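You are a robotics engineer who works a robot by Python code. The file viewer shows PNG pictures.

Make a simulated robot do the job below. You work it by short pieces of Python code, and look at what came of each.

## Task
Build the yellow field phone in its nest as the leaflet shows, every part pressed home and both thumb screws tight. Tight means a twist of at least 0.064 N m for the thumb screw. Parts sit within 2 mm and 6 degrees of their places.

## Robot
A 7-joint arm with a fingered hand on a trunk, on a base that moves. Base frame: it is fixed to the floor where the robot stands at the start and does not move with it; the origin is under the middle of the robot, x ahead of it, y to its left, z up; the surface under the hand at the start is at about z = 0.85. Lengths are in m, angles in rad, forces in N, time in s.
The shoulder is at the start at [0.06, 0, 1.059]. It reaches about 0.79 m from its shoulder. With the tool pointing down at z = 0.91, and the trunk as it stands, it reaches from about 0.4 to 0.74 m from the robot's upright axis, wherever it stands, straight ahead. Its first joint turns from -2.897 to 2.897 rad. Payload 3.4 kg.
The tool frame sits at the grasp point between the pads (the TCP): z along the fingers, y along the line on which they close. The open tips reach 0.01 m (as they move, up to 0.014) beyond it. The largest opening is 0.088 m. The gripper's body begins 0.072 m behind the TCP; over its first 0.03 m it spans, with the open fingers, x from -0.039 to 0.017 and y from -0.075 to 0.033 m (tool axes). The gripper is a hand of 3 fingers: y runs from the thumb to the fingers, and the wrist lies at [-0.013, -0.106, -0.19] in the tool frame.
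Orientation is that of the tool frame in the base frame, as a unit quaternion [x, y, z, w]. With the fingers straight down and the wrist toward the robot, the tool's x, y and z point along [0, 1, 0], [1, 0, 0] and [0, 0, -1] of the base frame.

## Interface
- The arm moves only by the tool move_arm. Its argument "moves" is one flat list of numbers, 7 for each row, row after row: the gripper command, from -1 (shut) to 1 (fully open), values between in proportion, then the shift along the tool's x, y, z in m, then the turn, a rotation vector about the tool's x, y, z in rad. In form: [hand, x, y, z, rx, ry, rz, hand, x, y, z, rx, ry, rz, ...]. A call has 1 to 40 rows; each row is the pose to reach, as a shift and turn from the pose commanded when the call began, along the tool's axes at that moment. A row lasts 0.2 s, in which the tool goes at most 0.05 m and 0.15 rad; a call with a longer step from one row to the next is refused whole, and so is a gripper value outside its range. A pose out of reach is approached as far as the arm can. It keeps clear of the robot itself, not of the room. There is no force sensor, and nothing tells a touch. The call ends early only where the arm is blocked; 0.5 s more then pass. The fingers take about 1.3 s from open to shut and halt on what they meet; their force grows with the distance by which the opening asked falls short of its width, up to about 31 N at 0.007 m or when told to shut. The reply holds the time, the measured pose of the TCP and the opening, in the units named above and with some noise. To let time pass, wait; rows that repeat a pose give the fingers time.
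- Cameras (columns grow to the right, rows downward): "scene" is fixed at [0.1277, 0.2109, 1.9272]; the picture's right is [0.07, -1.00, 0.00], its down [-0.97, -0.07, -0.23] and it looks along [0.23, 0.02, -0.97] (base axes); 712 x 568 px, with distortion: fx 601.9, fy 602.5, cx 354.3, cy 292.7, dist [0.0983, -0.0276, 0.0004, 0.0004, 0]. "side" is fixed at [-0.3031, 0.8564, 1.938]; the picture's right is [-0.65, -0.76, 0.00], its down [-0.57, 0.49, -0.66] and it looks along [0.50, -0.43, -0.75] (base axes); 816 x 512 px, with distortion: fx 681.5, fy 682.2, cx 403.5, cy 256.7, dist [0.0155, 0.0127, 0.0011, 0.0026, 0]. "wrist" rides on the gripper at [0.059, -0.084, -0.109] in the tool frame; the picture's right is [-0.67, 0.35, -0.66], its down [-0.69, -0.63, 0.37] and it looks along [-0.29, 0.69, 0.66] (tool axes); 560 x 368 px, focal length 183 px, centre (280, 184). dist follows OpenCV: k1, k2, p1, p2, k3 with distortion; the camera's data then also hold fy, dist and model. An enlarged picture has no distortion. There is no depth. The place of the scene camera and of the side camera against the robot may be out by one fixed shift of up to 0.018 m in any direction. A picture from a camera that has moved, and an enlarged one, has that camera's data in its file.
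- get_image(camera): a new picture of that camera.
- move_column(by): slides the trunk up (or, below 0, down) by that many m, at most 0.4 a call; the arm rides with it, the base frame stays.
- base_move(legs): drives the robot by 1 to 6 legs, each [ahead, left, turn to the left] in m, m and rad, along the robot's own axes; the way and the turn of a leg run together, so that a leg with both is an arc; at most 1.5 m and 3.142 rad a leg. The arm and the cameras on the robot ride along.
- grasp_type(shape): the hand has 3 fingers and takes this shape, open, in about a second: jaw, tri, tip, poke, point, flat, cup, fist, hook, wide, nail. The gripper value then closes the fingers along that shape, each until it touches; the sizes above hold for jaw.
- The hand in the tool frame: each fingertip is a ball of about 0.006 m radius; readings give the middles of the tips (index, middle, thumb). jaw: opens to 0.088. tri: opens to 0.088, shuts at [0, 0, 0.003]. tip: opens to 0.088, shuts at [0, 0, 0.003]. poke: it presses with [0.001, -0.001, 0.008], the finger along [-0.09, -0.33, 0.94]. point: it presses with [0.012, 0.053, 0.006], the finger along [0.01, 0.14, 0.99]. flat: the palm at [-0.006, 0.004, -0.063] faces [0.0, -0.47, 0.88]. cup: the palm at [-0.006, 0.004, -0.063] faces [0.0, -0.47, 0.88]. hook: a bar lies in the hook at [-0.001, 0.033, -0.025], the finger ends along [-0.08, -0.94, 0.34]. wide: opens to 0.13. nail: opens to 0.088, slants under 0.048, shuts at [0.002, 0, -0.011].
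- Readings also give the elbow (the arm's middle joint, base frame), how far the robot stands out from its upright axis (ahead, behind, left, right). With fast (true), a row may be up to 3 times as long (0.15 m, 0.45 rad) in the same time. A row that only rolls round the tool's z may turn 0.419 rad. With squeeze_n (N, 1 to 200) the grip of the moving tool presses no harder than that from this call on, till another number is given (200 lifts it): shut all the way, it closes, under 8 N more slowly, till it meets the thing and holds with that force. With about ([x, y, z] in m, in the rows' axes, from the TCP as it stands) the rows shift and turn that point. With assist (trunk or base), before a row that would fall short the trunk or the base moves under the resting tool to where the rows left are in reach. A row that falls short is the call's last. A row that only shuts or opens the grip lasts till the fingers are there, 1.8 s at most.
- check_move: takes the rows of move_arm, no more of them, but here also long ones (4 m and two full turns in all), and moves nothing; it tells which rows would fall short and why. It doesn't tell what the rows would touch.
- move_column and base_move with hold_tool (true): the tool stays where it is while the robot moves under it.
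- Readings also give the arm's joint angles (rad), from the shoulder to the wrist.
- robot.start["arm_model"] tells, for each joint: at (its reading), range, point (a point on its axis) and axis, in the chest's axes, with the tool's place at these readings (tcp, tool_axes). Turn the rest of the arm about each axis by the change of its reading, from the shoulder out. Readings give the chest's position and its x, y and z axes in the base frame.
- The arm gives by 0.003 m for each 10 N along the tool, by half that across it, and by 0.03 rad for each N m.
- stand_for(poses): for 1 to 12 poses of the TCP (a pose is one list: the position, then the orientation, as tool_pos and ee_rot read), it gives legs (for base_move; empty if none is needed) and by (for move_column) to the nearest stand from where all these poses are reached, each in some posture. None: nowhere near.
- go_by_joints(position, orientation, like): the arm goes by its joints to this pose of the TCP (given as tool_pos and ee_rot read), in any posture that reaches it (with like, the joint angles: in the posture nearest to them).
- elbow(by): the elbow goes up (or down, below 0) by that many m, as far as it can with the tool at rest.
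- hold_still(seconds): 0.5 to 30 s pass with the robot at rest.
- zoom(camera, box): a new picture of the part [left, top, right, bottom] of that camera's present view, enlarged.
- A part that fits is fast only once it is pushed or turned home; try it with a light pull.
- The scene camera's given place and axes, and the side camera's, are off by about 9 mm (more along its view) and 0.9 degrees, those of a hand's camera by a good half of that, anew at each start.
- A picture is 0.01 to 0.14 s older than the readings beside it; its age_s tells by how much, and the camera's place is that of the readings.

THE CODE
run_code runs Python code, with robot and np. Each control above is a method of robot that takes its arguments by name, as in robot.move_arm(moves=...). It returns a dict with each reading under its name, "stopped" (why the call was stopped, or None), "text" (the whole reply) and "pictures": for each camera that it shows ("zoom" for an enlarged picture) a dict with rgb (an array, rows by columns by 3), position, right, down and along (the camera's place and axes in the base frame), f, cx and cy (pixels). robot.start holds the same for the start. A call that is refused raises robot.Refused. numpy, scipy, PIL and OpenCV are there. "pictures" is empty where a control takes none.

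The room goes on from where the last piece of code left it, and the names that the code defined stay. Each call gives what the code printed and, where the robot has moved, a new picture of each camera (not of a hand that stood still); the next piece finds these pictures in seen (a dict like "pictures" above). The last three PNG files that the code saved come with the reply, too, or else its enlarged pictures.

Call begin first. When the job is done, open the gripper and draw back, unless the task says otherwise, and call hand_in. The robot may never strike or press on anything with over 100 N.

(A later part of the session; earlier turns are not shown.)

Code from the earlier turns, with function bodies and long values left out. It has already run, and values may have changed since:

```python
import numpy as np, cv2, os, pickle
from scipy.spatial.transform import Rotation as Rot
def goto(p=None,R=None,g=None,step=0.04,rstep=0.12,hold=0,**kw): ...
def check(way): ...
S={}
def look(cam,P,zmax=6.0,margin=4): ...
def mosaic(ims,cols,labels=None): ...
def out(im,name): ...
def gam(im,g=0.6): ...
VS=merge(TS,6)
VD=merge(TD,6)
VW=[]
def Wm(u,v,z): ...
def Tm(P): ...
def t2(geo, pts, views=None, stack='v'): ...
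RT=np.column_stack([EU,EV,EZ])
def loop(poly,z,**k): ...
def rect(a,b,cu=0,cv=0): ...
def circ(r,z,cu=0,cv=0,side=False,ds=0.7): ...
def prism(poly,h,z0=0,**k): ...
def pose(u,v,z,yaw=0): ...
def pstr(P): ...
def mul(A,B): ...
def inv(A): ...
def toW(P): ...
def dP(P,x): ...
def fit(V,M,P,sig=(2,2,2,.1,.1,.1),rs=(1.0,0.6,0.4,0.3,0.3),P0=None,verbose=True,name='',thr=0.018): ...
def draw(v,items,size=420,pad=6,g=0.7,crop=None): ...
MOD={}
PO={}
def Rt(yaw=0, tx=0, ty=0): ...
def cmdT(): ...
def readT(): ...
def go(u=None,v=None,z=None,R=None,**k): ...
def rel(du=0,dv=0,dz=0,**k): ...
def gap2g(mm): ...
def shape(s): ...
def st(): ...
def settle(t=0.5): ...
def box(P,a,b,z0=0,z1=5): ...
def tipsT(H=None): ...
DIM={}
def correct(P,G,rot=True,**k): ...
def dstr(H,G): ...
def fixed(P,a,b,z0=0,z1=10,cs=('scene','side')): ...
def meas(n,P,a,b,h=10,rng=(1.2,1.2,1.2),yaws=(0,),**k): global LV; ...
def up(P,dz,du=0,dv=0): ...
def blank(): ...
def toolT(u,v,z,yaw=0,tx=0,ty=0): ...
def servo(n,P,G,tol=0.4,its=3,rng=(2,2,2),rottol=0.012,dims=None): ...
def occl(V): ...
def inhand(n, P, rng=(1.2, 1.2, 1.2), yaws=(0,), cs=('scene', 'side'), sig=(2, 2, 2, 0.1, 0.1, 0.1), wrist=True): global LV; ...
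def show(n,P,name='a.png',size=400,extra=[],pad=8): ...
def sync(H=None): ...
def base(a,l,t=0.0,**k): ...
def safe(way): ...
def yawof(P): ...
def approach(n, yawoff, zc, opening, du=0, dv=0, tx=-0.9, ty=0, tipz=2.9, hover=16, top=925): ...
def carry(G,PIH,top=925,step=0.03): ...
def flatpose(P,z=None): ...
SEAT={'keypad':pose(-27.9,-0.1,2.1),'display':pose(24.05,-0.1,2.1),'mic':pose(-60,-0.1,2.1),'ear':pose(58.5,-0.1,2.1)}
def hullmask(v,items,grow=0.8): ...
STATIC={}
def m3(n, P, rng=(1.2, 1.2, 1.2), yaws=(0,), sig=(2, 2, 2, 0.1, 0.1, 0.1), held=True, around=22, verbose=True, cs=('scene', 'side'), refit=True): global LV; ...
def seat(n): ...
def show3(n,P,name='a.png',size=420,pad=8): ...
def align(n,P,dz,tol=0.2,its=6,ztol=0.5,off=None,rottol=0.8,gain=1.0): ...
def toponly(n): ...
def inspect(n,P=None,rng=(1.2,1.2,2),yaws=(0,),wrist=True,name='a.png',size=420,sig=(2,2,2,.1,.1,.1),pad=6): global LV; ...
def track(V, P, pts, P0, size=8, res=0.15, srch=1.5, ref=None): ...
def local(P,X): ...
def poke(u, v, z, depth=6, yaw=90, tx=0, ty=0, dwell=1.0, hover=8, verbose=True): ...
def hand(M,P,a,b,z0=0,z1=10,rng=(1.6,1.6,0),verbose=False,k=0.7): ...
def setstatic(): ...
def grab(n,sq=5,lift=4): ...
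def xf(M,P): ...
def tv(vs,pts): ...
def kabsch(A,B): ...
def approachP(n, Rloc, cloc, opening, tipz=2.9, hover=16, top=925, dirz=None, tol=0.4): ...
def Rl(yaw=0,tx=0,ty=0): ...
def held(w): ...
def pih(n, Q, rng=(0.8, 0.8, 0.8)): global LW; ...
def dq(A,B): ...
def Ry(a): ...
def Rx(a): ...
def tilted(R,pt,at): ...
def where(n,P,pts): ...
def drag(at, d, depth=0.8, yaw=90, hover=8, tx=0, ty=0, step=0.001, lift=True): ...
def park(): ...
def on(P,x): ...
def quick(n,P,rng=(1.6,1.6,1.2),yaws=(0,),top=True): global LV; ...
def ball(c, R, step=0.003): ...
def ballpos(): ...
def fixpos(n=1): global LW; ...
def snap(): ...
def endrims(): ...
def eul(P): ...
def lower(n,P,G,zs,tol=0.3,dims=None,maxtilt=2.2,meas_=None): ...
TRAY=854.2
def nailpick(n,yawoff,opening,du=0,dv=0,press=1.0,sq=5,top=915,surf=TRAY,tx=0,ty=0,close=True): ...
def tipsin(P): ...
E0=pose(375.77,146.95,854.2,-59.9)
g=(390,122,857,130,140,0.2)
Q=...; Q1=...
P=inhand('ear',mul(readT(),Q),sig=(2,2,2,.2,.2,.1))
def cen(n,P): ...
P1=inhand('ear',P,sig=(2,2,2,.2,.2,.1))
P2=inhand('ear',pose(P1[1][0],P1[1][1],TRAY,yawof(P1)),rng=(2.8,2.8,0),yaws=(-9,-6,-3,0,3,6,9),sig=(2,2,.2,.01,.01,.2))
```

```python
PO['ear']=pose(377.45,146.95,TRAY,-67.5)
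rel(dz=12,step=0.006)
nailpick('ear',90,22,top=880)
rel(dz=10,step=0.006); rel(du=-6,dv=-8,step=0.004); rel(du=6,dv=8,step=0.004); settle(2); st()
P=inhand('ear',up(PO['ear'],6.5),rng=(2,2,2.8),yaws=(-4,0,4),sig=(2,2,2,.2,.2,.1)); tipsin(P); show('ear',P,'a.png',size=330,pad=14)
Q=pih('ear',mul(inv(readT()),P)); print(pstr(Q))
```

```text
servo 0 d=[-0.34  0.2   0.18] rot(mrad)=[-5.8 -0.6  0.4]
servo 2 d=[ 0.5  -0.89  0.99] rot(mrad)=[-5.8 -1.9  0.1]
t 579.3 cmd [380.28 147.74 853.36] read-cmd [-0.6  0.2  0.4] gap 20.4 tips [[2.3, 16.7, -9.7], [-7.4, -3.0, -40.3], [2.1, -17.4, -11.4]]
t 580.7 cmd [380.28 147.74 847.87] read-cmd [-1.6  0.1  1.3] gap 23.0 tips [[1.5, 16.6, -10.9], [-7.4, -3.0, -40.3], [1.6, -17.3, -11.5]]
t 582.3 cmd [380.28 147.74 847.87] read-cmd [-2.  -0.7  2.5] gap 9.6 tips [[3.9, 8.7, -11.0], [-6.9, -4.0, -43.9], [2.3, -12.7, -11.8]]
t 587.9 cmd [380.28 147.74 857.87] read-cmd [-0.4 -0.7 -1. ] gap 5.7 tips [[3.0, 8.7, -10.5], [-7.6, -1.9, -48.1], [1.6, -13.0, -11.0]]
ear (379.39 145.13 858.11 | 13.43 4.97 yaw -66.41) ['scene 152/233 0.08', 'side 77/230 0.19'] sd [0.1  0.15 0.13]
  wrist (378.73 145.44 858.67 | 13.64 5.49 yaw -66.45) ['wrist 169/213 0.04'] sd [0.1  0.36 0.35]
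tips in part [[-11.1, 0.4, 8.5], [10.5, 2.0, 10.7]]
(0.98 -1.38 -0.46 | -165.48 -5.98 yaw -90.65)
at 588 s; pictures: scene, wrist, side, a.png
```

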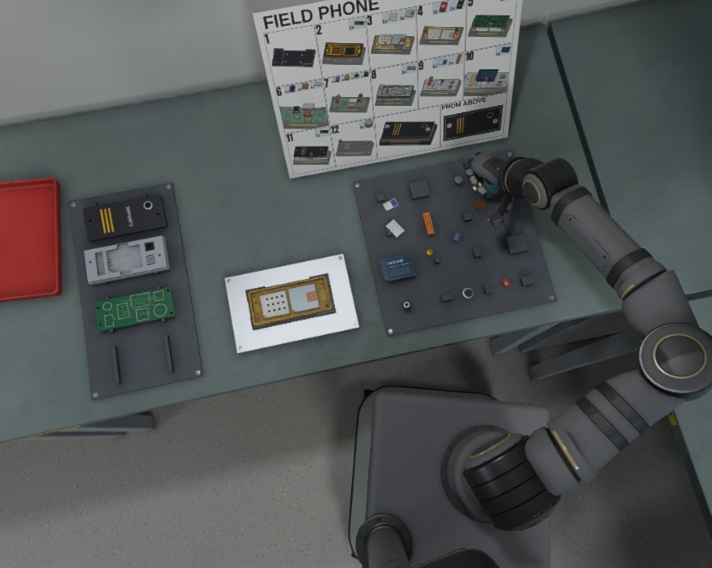

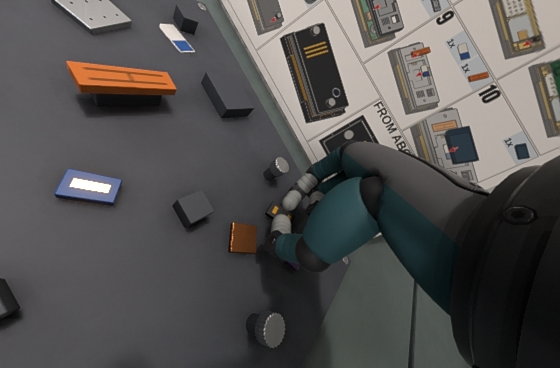

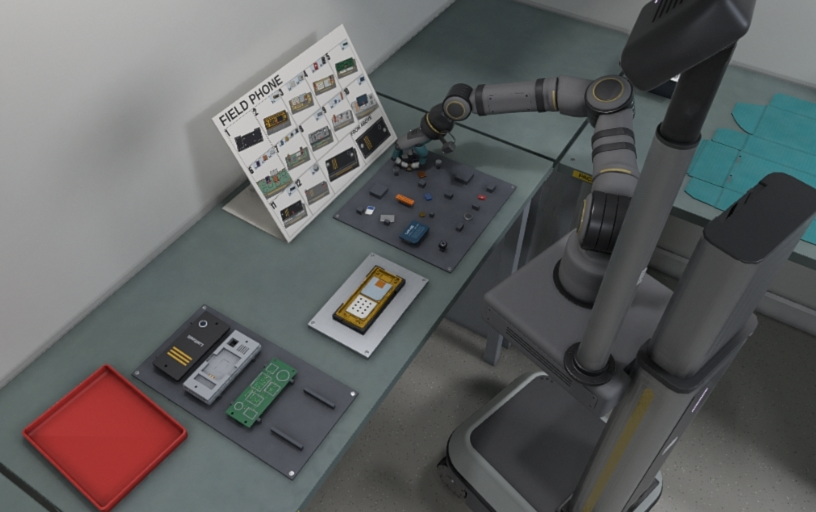

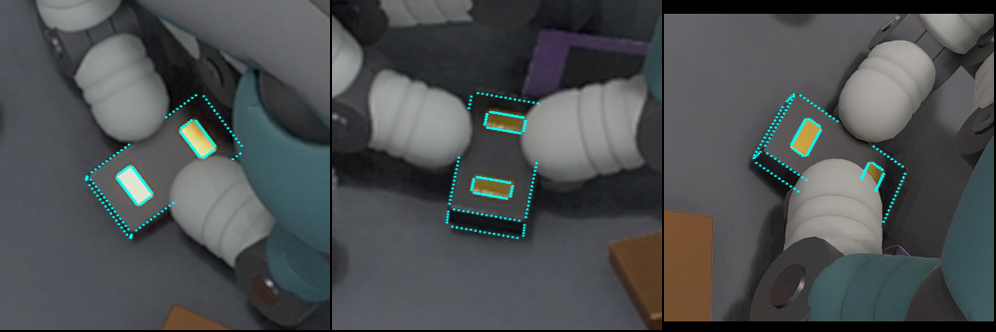

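```python
for k in range(2):
    rel(du=-8,dv=-10,dz=3,step=0.014); rel(du=8,dv=10,dz=-3,step=0.014)
settle(2); Q1=pih('ear',Q); print(dq(Q,Q1)); st()
ok=np.linalg.norm((Q1[1]-Q[1])[[0,2]])<0.9; Q=Q1
lib=r'''
def route(way,step=0.012,w=None):
    safe([(Wm(*p),R) for p,R in way])
    for p,R in way:
        goto(Wm(*p),R,step=step,rstep=0.07)
        if w is not None and S['r']['finger_gap']*1000<w: raise RuntimeError('lost the part near %s'%(p,))
    settle()
def handfor(G,Q): 
    C=mul(G,inv(Q)); return C[1],RT@C[0]
'''
open('/workdir/lib8.py','a').write(lib); exec(lib)
if ok:
    SEAT['ear']=pose(58.45,-0.05,1.8); G=mul(STATIC['P'],pose(40.0,0,1.8+4.4)); p,R=handfor(up(G,10),Q); print(p,Rot.from_matrix(Rl(90).T@RT.T@R).as_rotvec())
    c=Tm(S['cp']); R1=S['cR']
    route([((c[0],c[1],880),R1),((310,110,882),Rt(50)),((140,60,888),R),((p[0],p[1],890),R),(p,R)],w=3); st()
    P=m3('ear',up(G,10),rng=(2,2,2),yaws=(-4,0,4),sig=(2,2,2,.2,.2,.1)); show3('ear',P,pad=16)
```

```text
shift [-0.19  0.22  0.27] turn [-0.5 -0.9  0.1]
t 592.9 cmd [380.28 147.74 857.87] read-cmd [-1.5  0.6 -1.7] gap 5.7 tips [[3.0, 8.7, -10.5], [-7.6, -1.9, -48.1], [1.6, -13.0, -11.0]]
[ 38.1338   0.8912 885.1813] [ 0.1138  0.2678 -0.0055]
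t 604.1 cmd [ 38.13   0.89 885.18] read-cmd [-0.3  0.3 -0.7] gap 5.6 tips [[2.6, 7.0, -10.4], [-7.6, -1.9, -48.1], [1.6, -13.0, -11.0]]
ear off seat (-17.64 0.17 15.39 | 5.05 -2.15 yaw 0.59) abs (40.13 0.35 886.72 | 5.09 -2.18 yaw 0.70) ['scene 145/229 0.09', 'side 129/221 0.11', 'wrist 119/181 0.08'] sd [0.07 0.04 0.07]
at 604 s; pictures: scene, wrist, side, a.png
```

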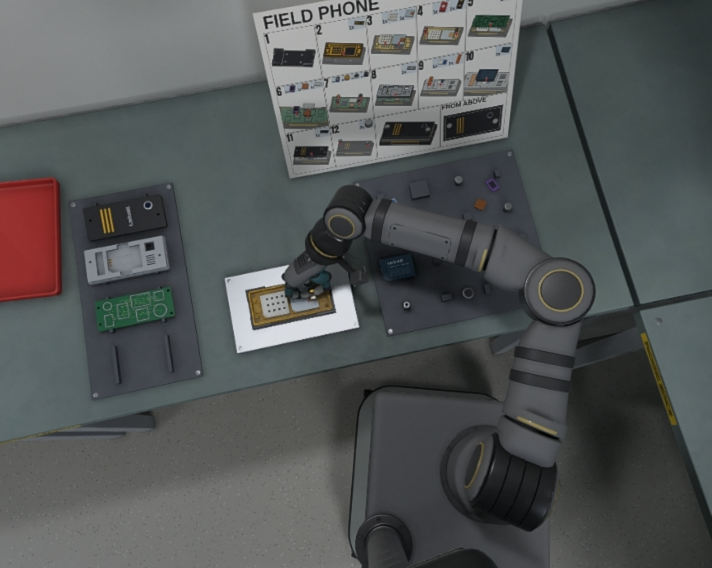

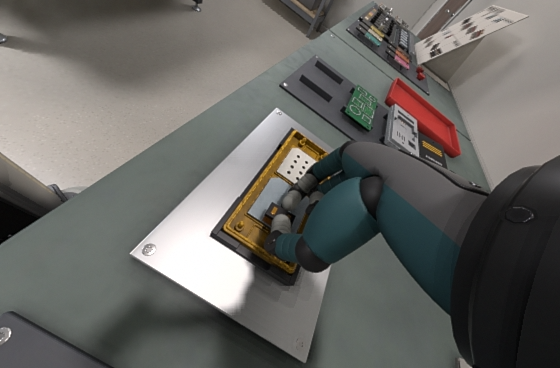

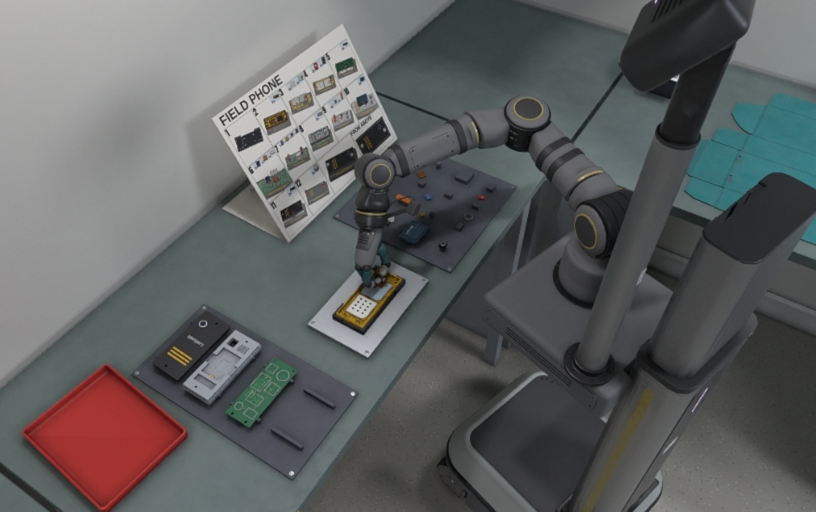

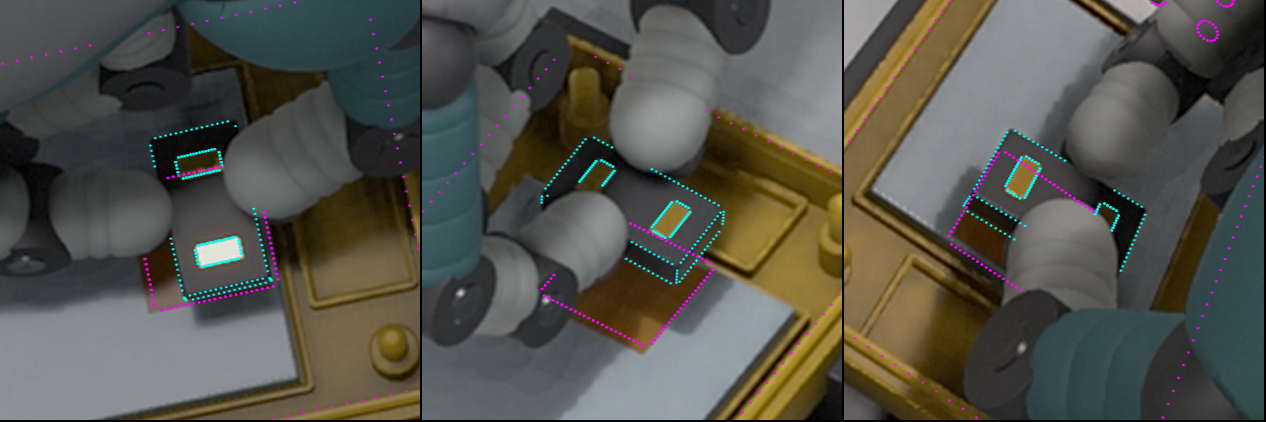

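```python
src=open('/workdir/lib8.py').read()
lib=r'''
def align(n,P,dz,tol=0.2,its=6,ztol=0.5,off=None,rottol=0.8,gain=1.0,tilttol=None,tolu=None):
    for i in range(its):
        G=up(seat(n),dz) if off is None else mul(up(seat(n),dz),off); d=G[1]-P[1]; rv=Rot.from_matrix(G[0]@P[0].T).as_rotvec(); ro=np.degrees(rv)
        bad=np.array([abs(ro[0])>(tilttol or 2.5*rottol),abs(ro[1])>(tilttol or 2.5*rottol),abs(ro[2])>rottol]); tb=abs(d)>np.array([tolu or tol,tol,ztol])
        if not bad.any() and not tb.any(): break
        g=np.where(abs(d)>1.0,1.0,0.7)*gain
        G2=(Rot.from_rotvec(rv*bad*np.where(abs(ro)>2,0.9,0.6)).as_matrix()@P[0],P[1]+d*g*tb)
        G2=correct(P,G2); P=m3(n,G2,sig=(2,2,2,.2,.2,.1))
    return P
'''
open('/workdir/lib9.py','w').write(lib); exec(lib)
OFF=pose(-18.0,0,0)
P=align('ear',P,4.4+3,off=OFF,tol=0.35,tolu=1,rottol=1.0,its=3)
P=align('ear',P,4.4+0.8,off=OFF,tol=0.25,tolu=1,rottol=1.0,its=4)
rel(dz=-1.2,step=0.001); settle(); P=m3('ear',up(P,-0.8),sig=(2,2,2,.2,.2,.1)); st(); show3('ear',P,pad=16)
```

```text
ear off seat (-16.93 0.92 7.28 | 0.58 -3.35 yaw -0.02) abs (40.83 1.05 878.59 | 0.57 -3.36 yaw 0.08) ['scene 146/216 0.08', 'side 126/220 0.13', 'wrist 57/180 0.13'] sd [0.09 0.05 0.08]
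ear off seat (-18.86 0.19 7.98 | 1.19 1.24 yaw 1.66) abs (38.89 0.33 879.30 | 1.23 1.22 yaw 1.76) ['scene 130/222 0.10', 'side 119/222 0.12', 'wrist 37/172 0.26'] sd [0.07 0.05 0.07]
ear off seat (-18.81 0.07 7.42 | 1.58 1.40 yaw 1.00) abs (38.96 0.20 878.74 | 1.59 1.38 yaw 1.04) ['scene 138/228 0.10', 'side 121/227 0.13', 'wrist 94/182 0.11'] sd [0.07 0.04 0.07]
ear off seat (-19.12 0.26 4.92 | 1.29 2.10 yaw 0.96) abs (38.63 0.37 876.25 | 1.27 2.16 yaw 1.01) ['scene 147/231 0.10', 'side 121/222 0.11', 'wrist 61/186 0.20'] sd [0.08 0.04 0.08]
ear off seat (-17.28 0.17 4.56 | 1.49 -1.62 yaw 1.11) abs (40.49 0.27 875.90 | 1.41 -1.85 yaw 1.16) ['scene 159/231 0.11', 'side 117/225 0.13', 'wrist 97/188 0.14'] sd [0.08 0.04 0.07]
ear off seat (-17.09 0.12 4.81 | 1.61 -0.07 yaw 0.57) abs (40.68 0.29 876.12 | 1.63 -0.02 yaw 0.65) ['scene 132/226 0.11', 'side 111/224 0.13', 'wrist 109/180 0.09'] sd [0.07 0.04 0.07]
ear off seat (-17.93 0.22 3.93 | -0.36 0.12 yaw 0.80) abs (39.82 0.40 875.24 | -0.36 0.14 yaw 0.90) ['scene 163/231 0.09', 'side 125/223 0.13', 'wrist 117/191 0.11'] sd [0.07 0.04 0.07]
t 612.6 cmd [ 38.11   0.   873.91] read-cmd [-0.6  0.3 -0.4] gap 5.4 tips [[2.8, 7.8, -10.3], [-7.6, -1.9, -48.1], [1.6, -13.0, -11.0]]
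at 613 s; pictures: scene, wrist, side, a.png
```

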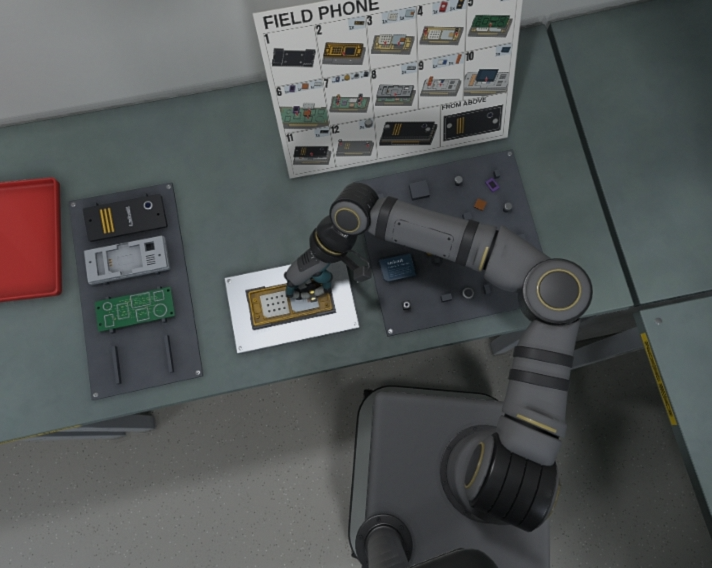

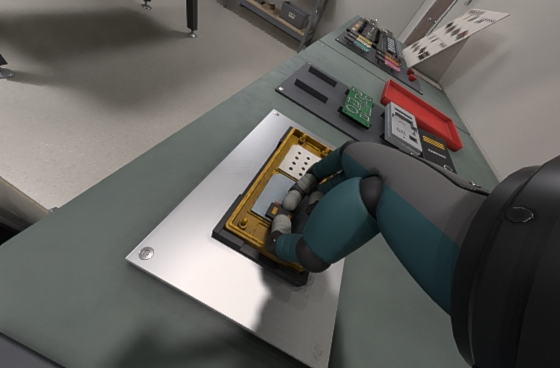

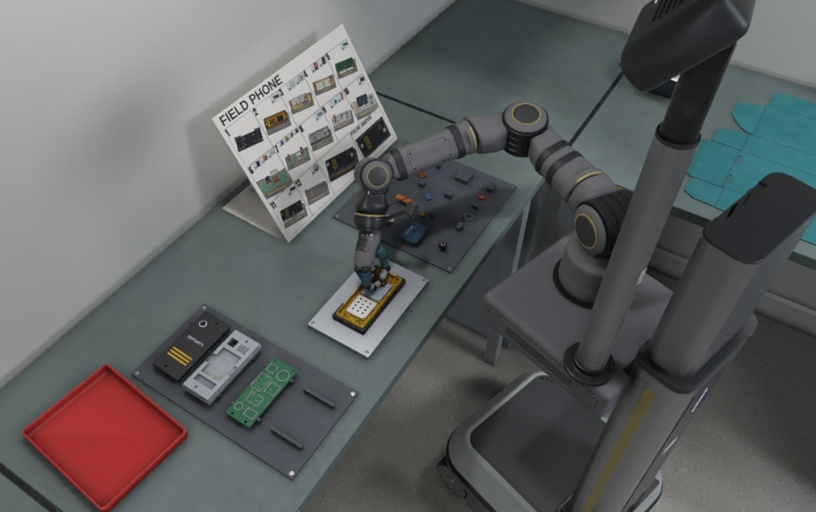

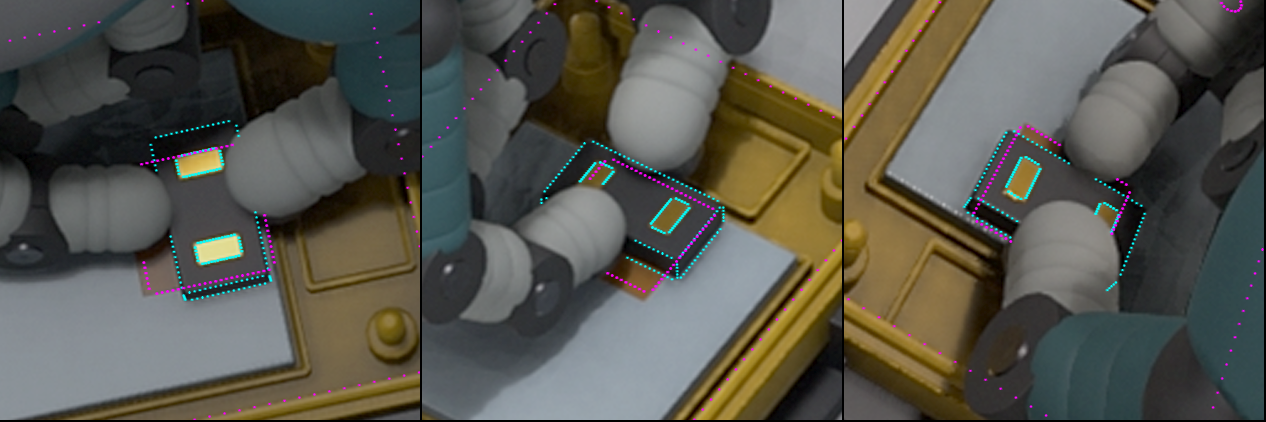

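```python
goto(g=gap2g(17),hold=4); settle(); st(); rel(dz=14,step=0.004); go(25,35,915,Rt(90),step=0.015); shape('poke')
P=inspect('ear',P,rng=(1.6,1.6,0.4),yaws=(-4,-2,0,2,4),pad=16,sig=(2,2,.3,.01,.01,.1))
```

```text
t 615.1 cmd [ 38.11   0.   873.91] read-cmd [-0.2  0.3 -0.6] gap 16.5 tips [[1.5, 14.3, -10.3], [-6.6, -2.2, -40.4], [1.5, -15.2, -12.1]]
ear off seat (-18.31 -0.16 4.37 | -0.55 -0.62 yaw 0.84) abs (39.48 0.13 875.70 | -0.60 -1.09 yaw 1.03) ['scene 130/232 0.10', 'side 159/232 0.12', 'wrist 183/232 0.07'] sd [0.04 0.03 0.05]
at 619 s; pictures: scene, wrist, side, a.png
```

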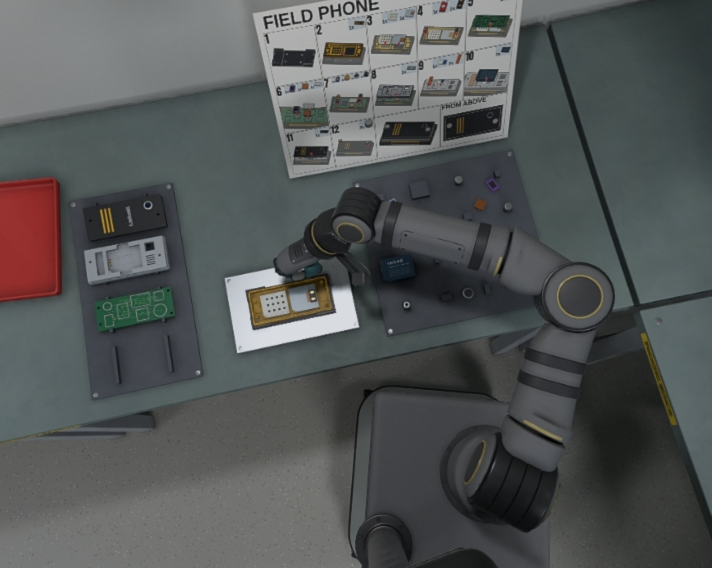

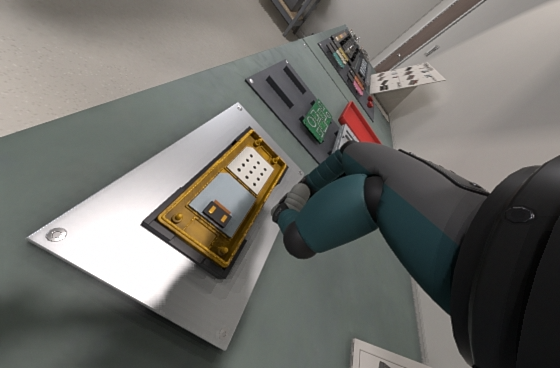

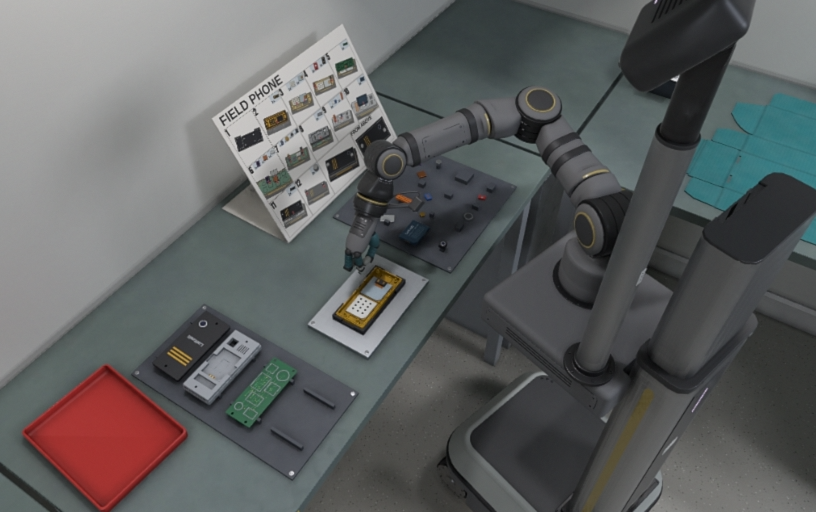

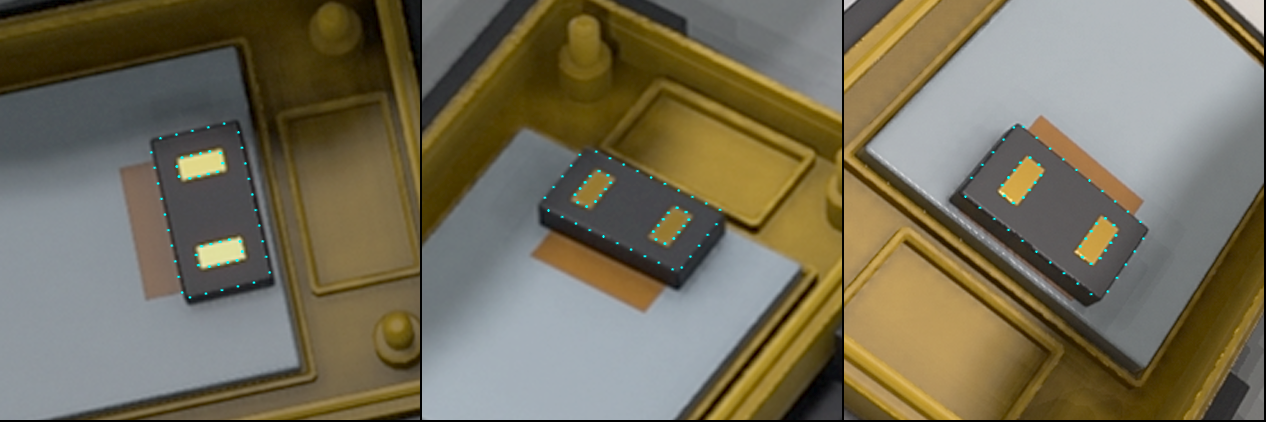

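```python
lib=r'''
def off(n,P): return mul(inv(seat(n)),P)
def q3(n,P,rng=(1.6,1.2,0.8),yaws=(-3,0,3),sig=(2,2,2,.2,.2,.1)): return m3(n,P,rng=rng,yaws=yaws,sig=sig)
def pt(c,R,loc,step=0.003):
    t=np.array(c,float)-(RT.T@R)@np.array(loc,float); return go(t[0],t[1],t[2],R,step=step)
'''
open('/workdir/lib9.py','a').write(lib); exec(lib)
shape('tri'); tt=[]
for gg in (62,58,64,60):
    goto(g=gap2g(gg),hold=2); settle(); tt.append(np.array(S['r']['fingertips'])*1000-np.array([[0,1,0],[0,1,0],[0,-1,0]])*(gg-60)/2)
tt=np.mean(tt,0); print(tt.round(1)); MID=tt[:2].mean(0)
R=Rt(90); e=on(P,(-5.8,0,0)); ZB=875.6+7.1
pt((e[0]-8.5,e[1],900),R,MID,0.015); pt((e[0]-8.5,e[1],ZB+2),R,MID); settle()
H=fixpos(); b=on(H,MID); print(b.round(2),dstr(H,readT()))
rel(0,e[1]-b[1],ZB-b[2],step=0.001); settle(); st()
for k in range(3):
    rel(du=2.0,step=0.001); settle(); P=q3('ear',up(P,0,0.0 if k==0 else 1.5)); print('  balls',on(LV[2].H,MID).round(1))
show3('ear',P,pad=16)
```

```text
[[  6.9  35.8   3.8]
 [ -6.9  35.8   2.8]
 [  0.1 -36.4   3.3]]
[ 26.67  -0.57 884.35] d=[ 1.33 -0.67 -0.31] rot(mrad)=[-1.1  1.9  2. ]
t 630.8 cmd [ 60.94   0.64 886.32] read-cmd [ 0.8  0.9 -0.2] gap 60.2 tips [[6.9, 35.7, 3.3], [-7.2, 35.6, 2.1], [-0.1, -35.8, 3.7]]
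ear off seat (-17.97 0.20 4.16 | 0.26 4.33 yaw 0.61) abs (39.89 0.41 875.49 | 0.72 3.68 yaw 0.29) ['scene 83/257 0.11', 'side 61/232 0.16', 'wrist 74/291 0.09'] sd [0.09 0.07 0.07]
  balls [ 27.7   1.1 883.2]
ear off seat (-16.95 0.58 3.86 | 0.26 0.81 yaw 0.40) abs (40.84 0.83 875.17 | 0.23 0.81 yaw 0.58) ['scene 93/244 0.10', 'side 64/224 0.17', 'wrist 137/286 0.15'] sd [0.07 0.05 0.06]
  balls [ 29.6   1.2 883. ]
ear off seat (-14.84 0.30 3.83 | 0.05 0.81 yaw 0.36) abs (42.99 0.52 875.14 | 0.10 0.70 yaw 0.35) ['scene 73/241 0.14', 'side 52/204 0.18', 'wrist 152/288 0.14'] sd [0.07 0.05 0.06]
  balls [ 31.5   0.6 882.8]
at 635 s; pictures: scene, wrist, side, a.png
```

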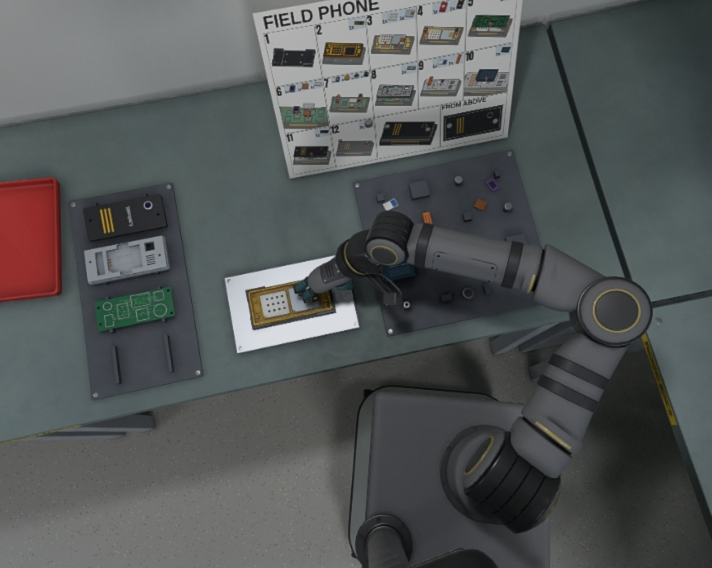

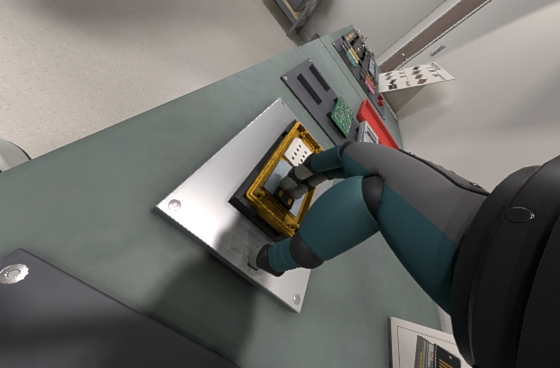

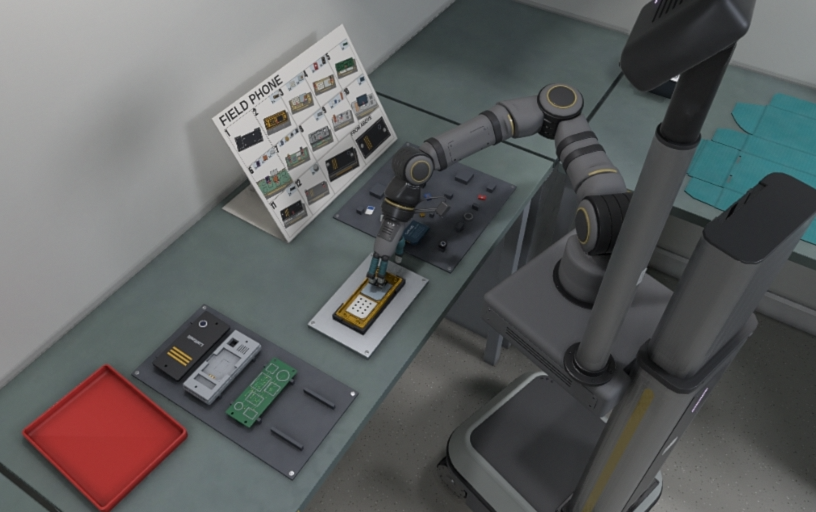

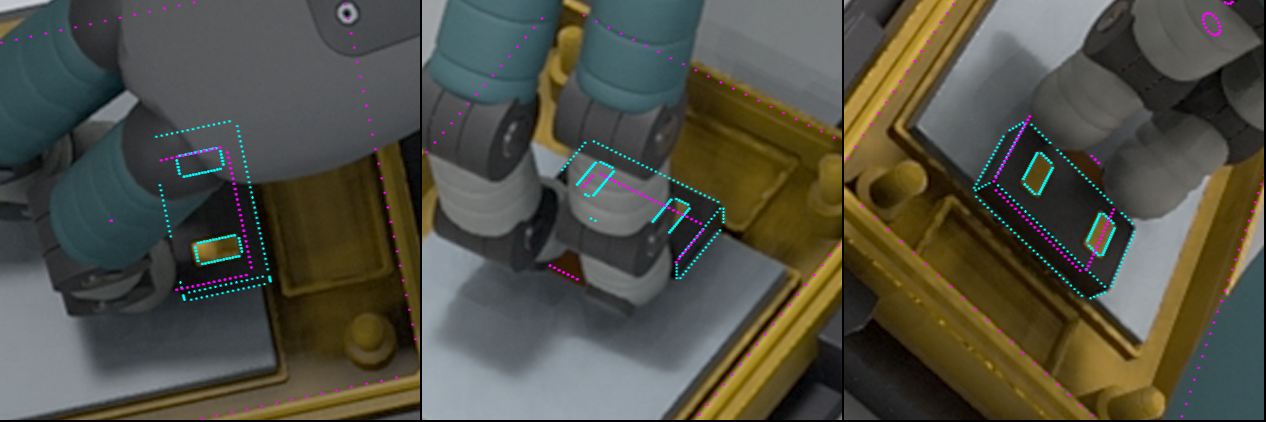

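```python
rel(du=2.5,dv=-0.3,step=0.001); settle(); P=q3('ear',up(P,0,2.5)); print('  balls',on(LV[2].H,MID).round(1))
e=off('ear',P)[1]
rel(du=4.0,dv=float(np.clip(-e[1],-0.3,0.3)),step=0.001); settle(1.0)
best=None
w=look('wrist',box(seat('ear'),40,36,0,6)); s=look('scene',box(seat('ear'),40,36,0,6))
out(mosaic([gam(w.rgb),draw(s,[(MOD['ear'][:1],seat('ear'))],size=368,pad=22)],2),'a.png'); st()
```

```text
ear off seat (-12.71 0.16 3.92 | 0.93 0.79 yaw 0.39) abs (45.18 0.34 875.23 | 0.92 0.77 yaw 0.57) ['scene 73/254 0.13', 'side 57/232 0.17', 'wrist 151/291 0.12'] sd [0.06 0.05 0.06]
  balls [ 34.3  -0.3 883.3]
t 638.4 cmd [ 73.44   0.18 886.32] read-cmd [0.7 1.1 1.2] gap 60.4 tips [[6.9, 35.7, 3.3], [-6.9, 35.6, 2.7], [-0.1, -35.8, 3.7]]
at 638 s; pictures: scene, wrist, side, a.png
```

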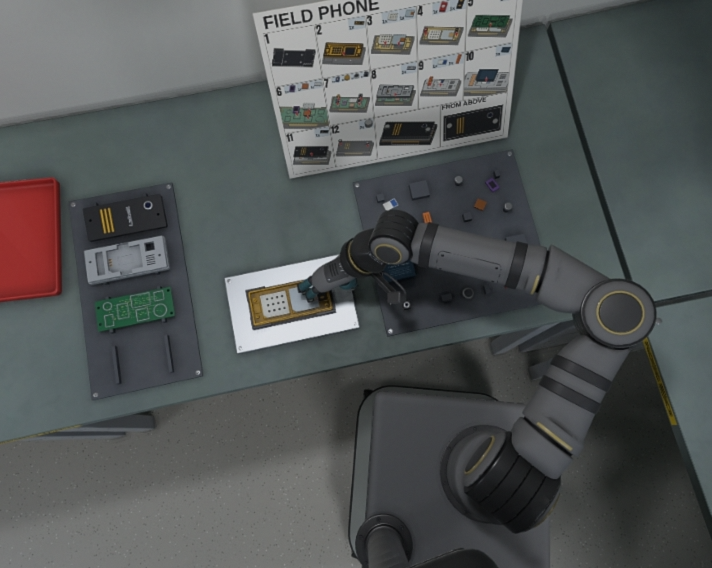

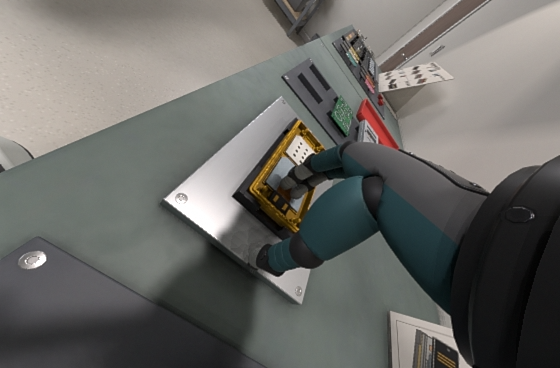

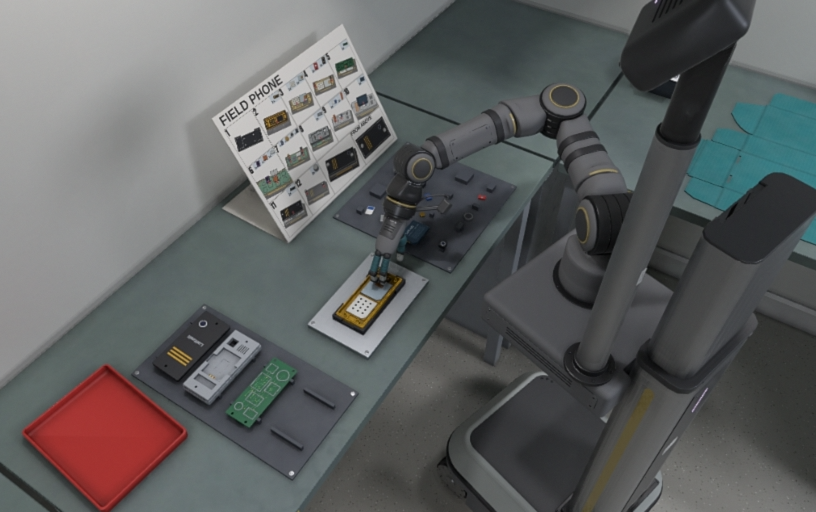

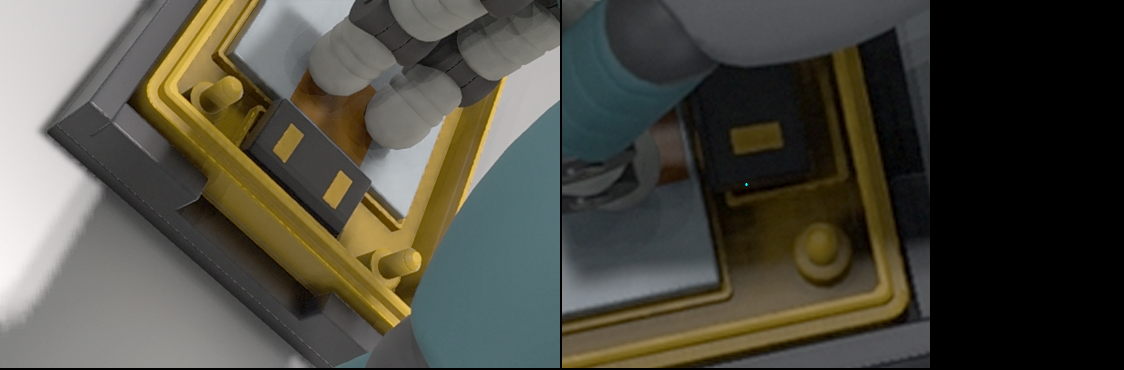

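```python
G=mul(seat('ear'),tilted(Ry(14),(5.8,0,0),(2.5,0,0))); P=q3('ear',G,rng=(2.4,1.2,1.2)); b=on(LV[2].H,MID); print(b.round(1))
rel(du=44.5-b[0],dz=882.5-b[2],step=0.0015); settle(); P=q3('ear',P,rng=(2,1.2,1.2)); b=on(LV[2].H,MID); print(b.round(1))
for k in range(4):
    rel(du=1.5,dz=-0.2 if k>1 else 0,step=0.001); settle(); P=q3('ear',up(P,0,0.7),rng=(2,1.2,1.2)); b=on(LV[2].H,MID); print(b.round(1))
    if b[0]>49.5 or off('ear',P)[1][0]>-0.4: break
rel(du=-1,dz=15,step=0.004); go(z=918); go(25,45,918,Rt(90)); settle()
P=inspect('ear',rng=(2,1.2,1.2),yaws=(-2,0,2),pad=10)
```

```text
ear off seat (-3.77 -0.12 1.20 | -1.87 12.28 yaw 0.62) abs (54.15 0.10 872.52 | -1.95 11.93 yaw 0.74) ['scene 78/291 0.14', 'side 74/249 0.15', 'wrist 125/291 0.16'] sd [0.07 0.05 0.07]
[ 37.1   0.8 882.8]
ear off seat (-3.72 -0.23 1.58 | -1.25 19.65 yaw 0.32) abs (54.18 0.08 872.96 | -1.17 20.57 yaw 0.51) ['scene 52/238 0.20', 'side 30/150 0.20', 'wrist 136/281 0.14'] sd [0.08 0.06 0.09]
[ 44.6   0.4 882.5]
ear off seat (-2.51 -1.03 1.66 | -5.10 22.92 yaw 3.04) abs (55.51 -0.77 873.00 | -5.33 22.65 yaw 3.42) ['scene 64/246 0.17', 'side 15/142 0.29', 'wrist 108/291 0.15'] sd [0.08 0.07 0.1 ]
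[ 46.5  -0.1 882.7]
ear off seat (-1.37 -0.64 0.84 | -3.28 12.55 yaw 2.44) abs (56.67 -0.38 872.21 | -2.87 12.40 yaw 2.29) ['scene 87/221 0.11', 'side 14/96 0.25', 'wrist 125/291 0.15'] sd [0.08 0.06 0.09]
[ 46.5   0.6 881.5]
ear off seat (-1.31 -0.20 0.03 | -1.81 12.68 yaw 2.08) abs (56.64 0.08 871.35 | -1.83 13.17 yaw 2.25) ['scene 45/161 0.14', 'side 17/79 0.19', 'wrist 110/256 0.15'] sd [0.11 0.08 0.1 ]
[ 49.   -0.  881.5]
ear off seat (-1.18 -0.02 -0.27 | -1.55 12.57 yaw 1.73) abs (56.97 0.39 871.02 | -1.40 11.74 yaw 1.57) ['scene 63/179 0.07', 'side 20/81 0.19', 'wrist 115/273 0.15'] sd [0.11 0.07 0.08]
[ 50.3   0.5 881.7]
ear off seat (0.17 -0.09 -0.06 | 0.02 -1.66 yaw 0.29) abs (58.35 0.35 871.23 | -0.04 -2.29 yaw 0.55) ['scene 124/232 0.13', 'side 172/232 0.08', 'wrist 101/232 0.16'] sd [0.06 0.04 0.05]
at 650 s; pictures: scene, wrist, side, a.png
```

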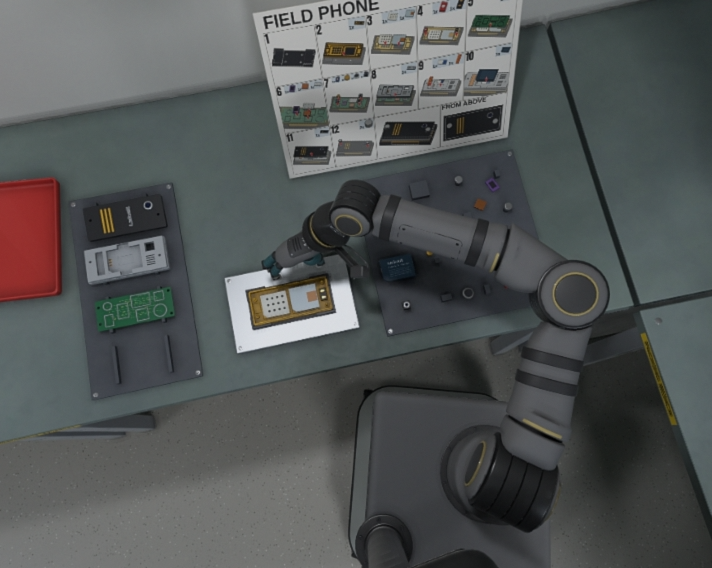

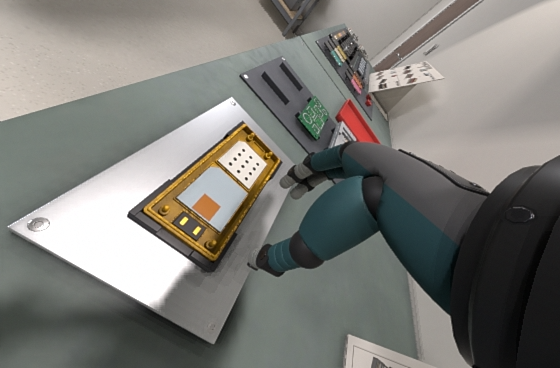

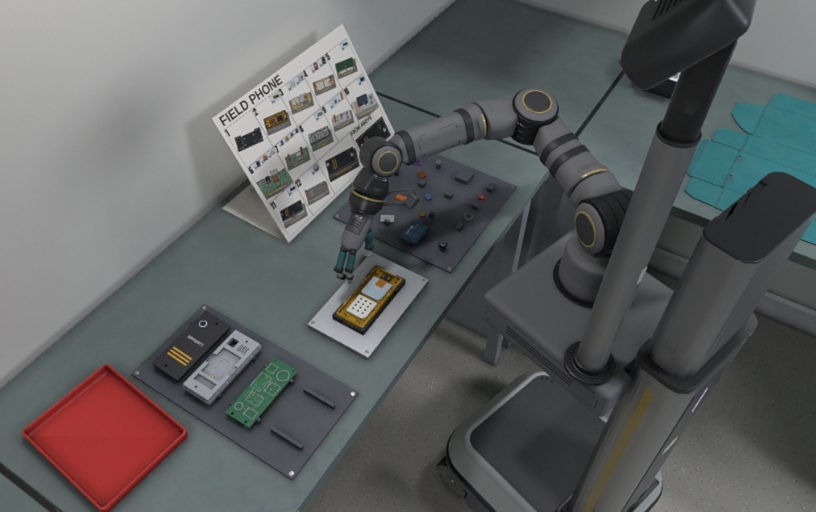

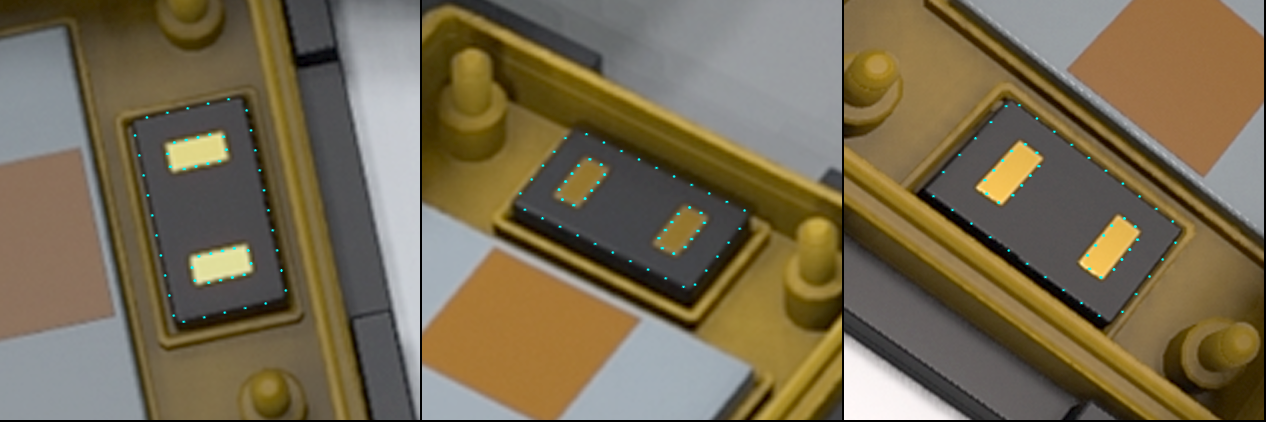

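```python
MOD['mic']=np.array(prism(rect(9.7,15.7),4.6)+2*circ(2.85,5.0,ds=0.4)); DIM['mic']=np.array([9.7,15.7,4.6])
PO['mic']=flatpose(fit([VS,VD,VW[0],VW[1]],MOD['mic'],PO['mic'],sig=(1,1,.1,.003,.003,.05),name='mic'),TRAY)
lib=r'''
SIG=(2,2,2,.2,.2,.1)
def liftest(n,dz=9,sh=(6,0)):
    rel(dz=dz,step=0.006); rel(sh[0],sh[1],step=0.004); rel(-sh[0],-sh[1],step=0.004); settle(1.5); st()
    best=None
    P=inhand(n,up(PO[n],dz-3.5),rng=(2,2,2.8),yaws=(-4,0,4),sig=SIG); Q=pih(n,mul(inv(readT()),LV[2].Q)); tipsin(mul(readT(),Q))
    for k in range(2): rel(sh[0]*1.5,sh[1]*1.5,2,step=0.012); rel(-sh[0]*1.5,-sh[1]*1.5,-2,step=0.012)
    settle(1.5); Q1=pih(n,Q); print(dq(Q,Q1)); st()
    P=inhand(n,mul(readT(),Q1),sig=SIG); tipsin(P); show(n,P,'a.png',size=330,pad=14); return Q1
'''
open('/workdir/lib9.py','a').write(lib); exec(lib)
go(250,0,930,Rt(30)); shape('nail')
nailpick('mic',0,26)
Q=liftest('mic',sh=(0,8))
```

```text
mic (383.53 -44.98 854.24 | 0.04 -0.17 yaw 15.83) ['scene 133/185 0.10', 'side 78/185 0.18', 'wrist 131/202 0.10', 'wrist 111/180 0.12'] sd [0.03 0.03 0.06]
servo 2 d=[ 0.69 -0.28 -0.04] rot(mrad)=[1.3 2.6 1.7]
servo 2 d=[-0.07  0.3   0.06] rot(mrad)=[-1.6  1.2  0.1]
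t 663.5 cmd [385.25 -44.17 853.5 ] read-cmd [-0.6 -0.3  0.6] gap 25.6 tips [[1.6, 19.4, -11.1], [-8.8, -2.8, -40.2], [1.9, -19.3, -12.2]]
t 664.9 cmd [385.25 -44.17 848.94] read-cmd [-0.7  1.3  0.3] gap 26.7 tips [[2.2, 18.8, -10.0], [-8.8, -2.8, -40.2], [1.9, -19.3, -12.2]]
t 666.5 cmd [385.25 -44.17 848.94] read-cmd [-0.7  1.1 -0.2] gap 14.0 tips [[3.4, 11.8, -11.1], [-8.3, -2.9, -44.7], [1.7, -13.7, -11.6]]
t 670.7 cmd [385.25 -44.17 857.94] read-cmd [ 0.3  1.3 -0.8] gap 13.3 tips [[3.4, 11.8, -11.1], [-8.2, -2.7, -48.2], [1.7, -13.7, -11.6]]
mic (384.05 -44.81 862.13 | 1.18 -7.77 yaw 16.59) ['scene 132/164 0.06', 'side 98/160 0.12'] sd [0.09 0.15 0.1 ]
  wrist (384.35 -44.86 861.47 | 0.30 -6.69 yaw 16.74) ['wrist 147/161 0.05'] sd [0.15 0.53 0.51]
tips in part [[-0.9, 12.5, 6.9], [0.5, -13.0, 7.3]]
shift [-0.2   0.22  0.35] turn [ 0.1 -0.7 -0.1]
t 675.7 cmd [385.25 -44.17 857.94] read-cmd [0.1 0.6 0.3] gap 13.3 tips [[3.4, 11.8, -11.1], [-8.2, -2.7, -48.2], [1.7, -13.7, -11.6]]
mic (383.44 -44.95 862.67 | 0.16 -8.47 yaw 16.94) ['scene 129/164 0.06', 'side 99/161 0.11'] sd [0.09 0.15 0.1 ]
  wrist (383.32 -44.39 862.74 | 0.15 -7.52 yaw 16.83) ['wrist 144/162 0.03'] sd [0.15 0.52 0.5 ]
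tips in part [[0.1, 12.6, 6.7], [1.4, -13.0, 7.0]]
at 676 s; pictures: scene, wrist, side, a.png
```

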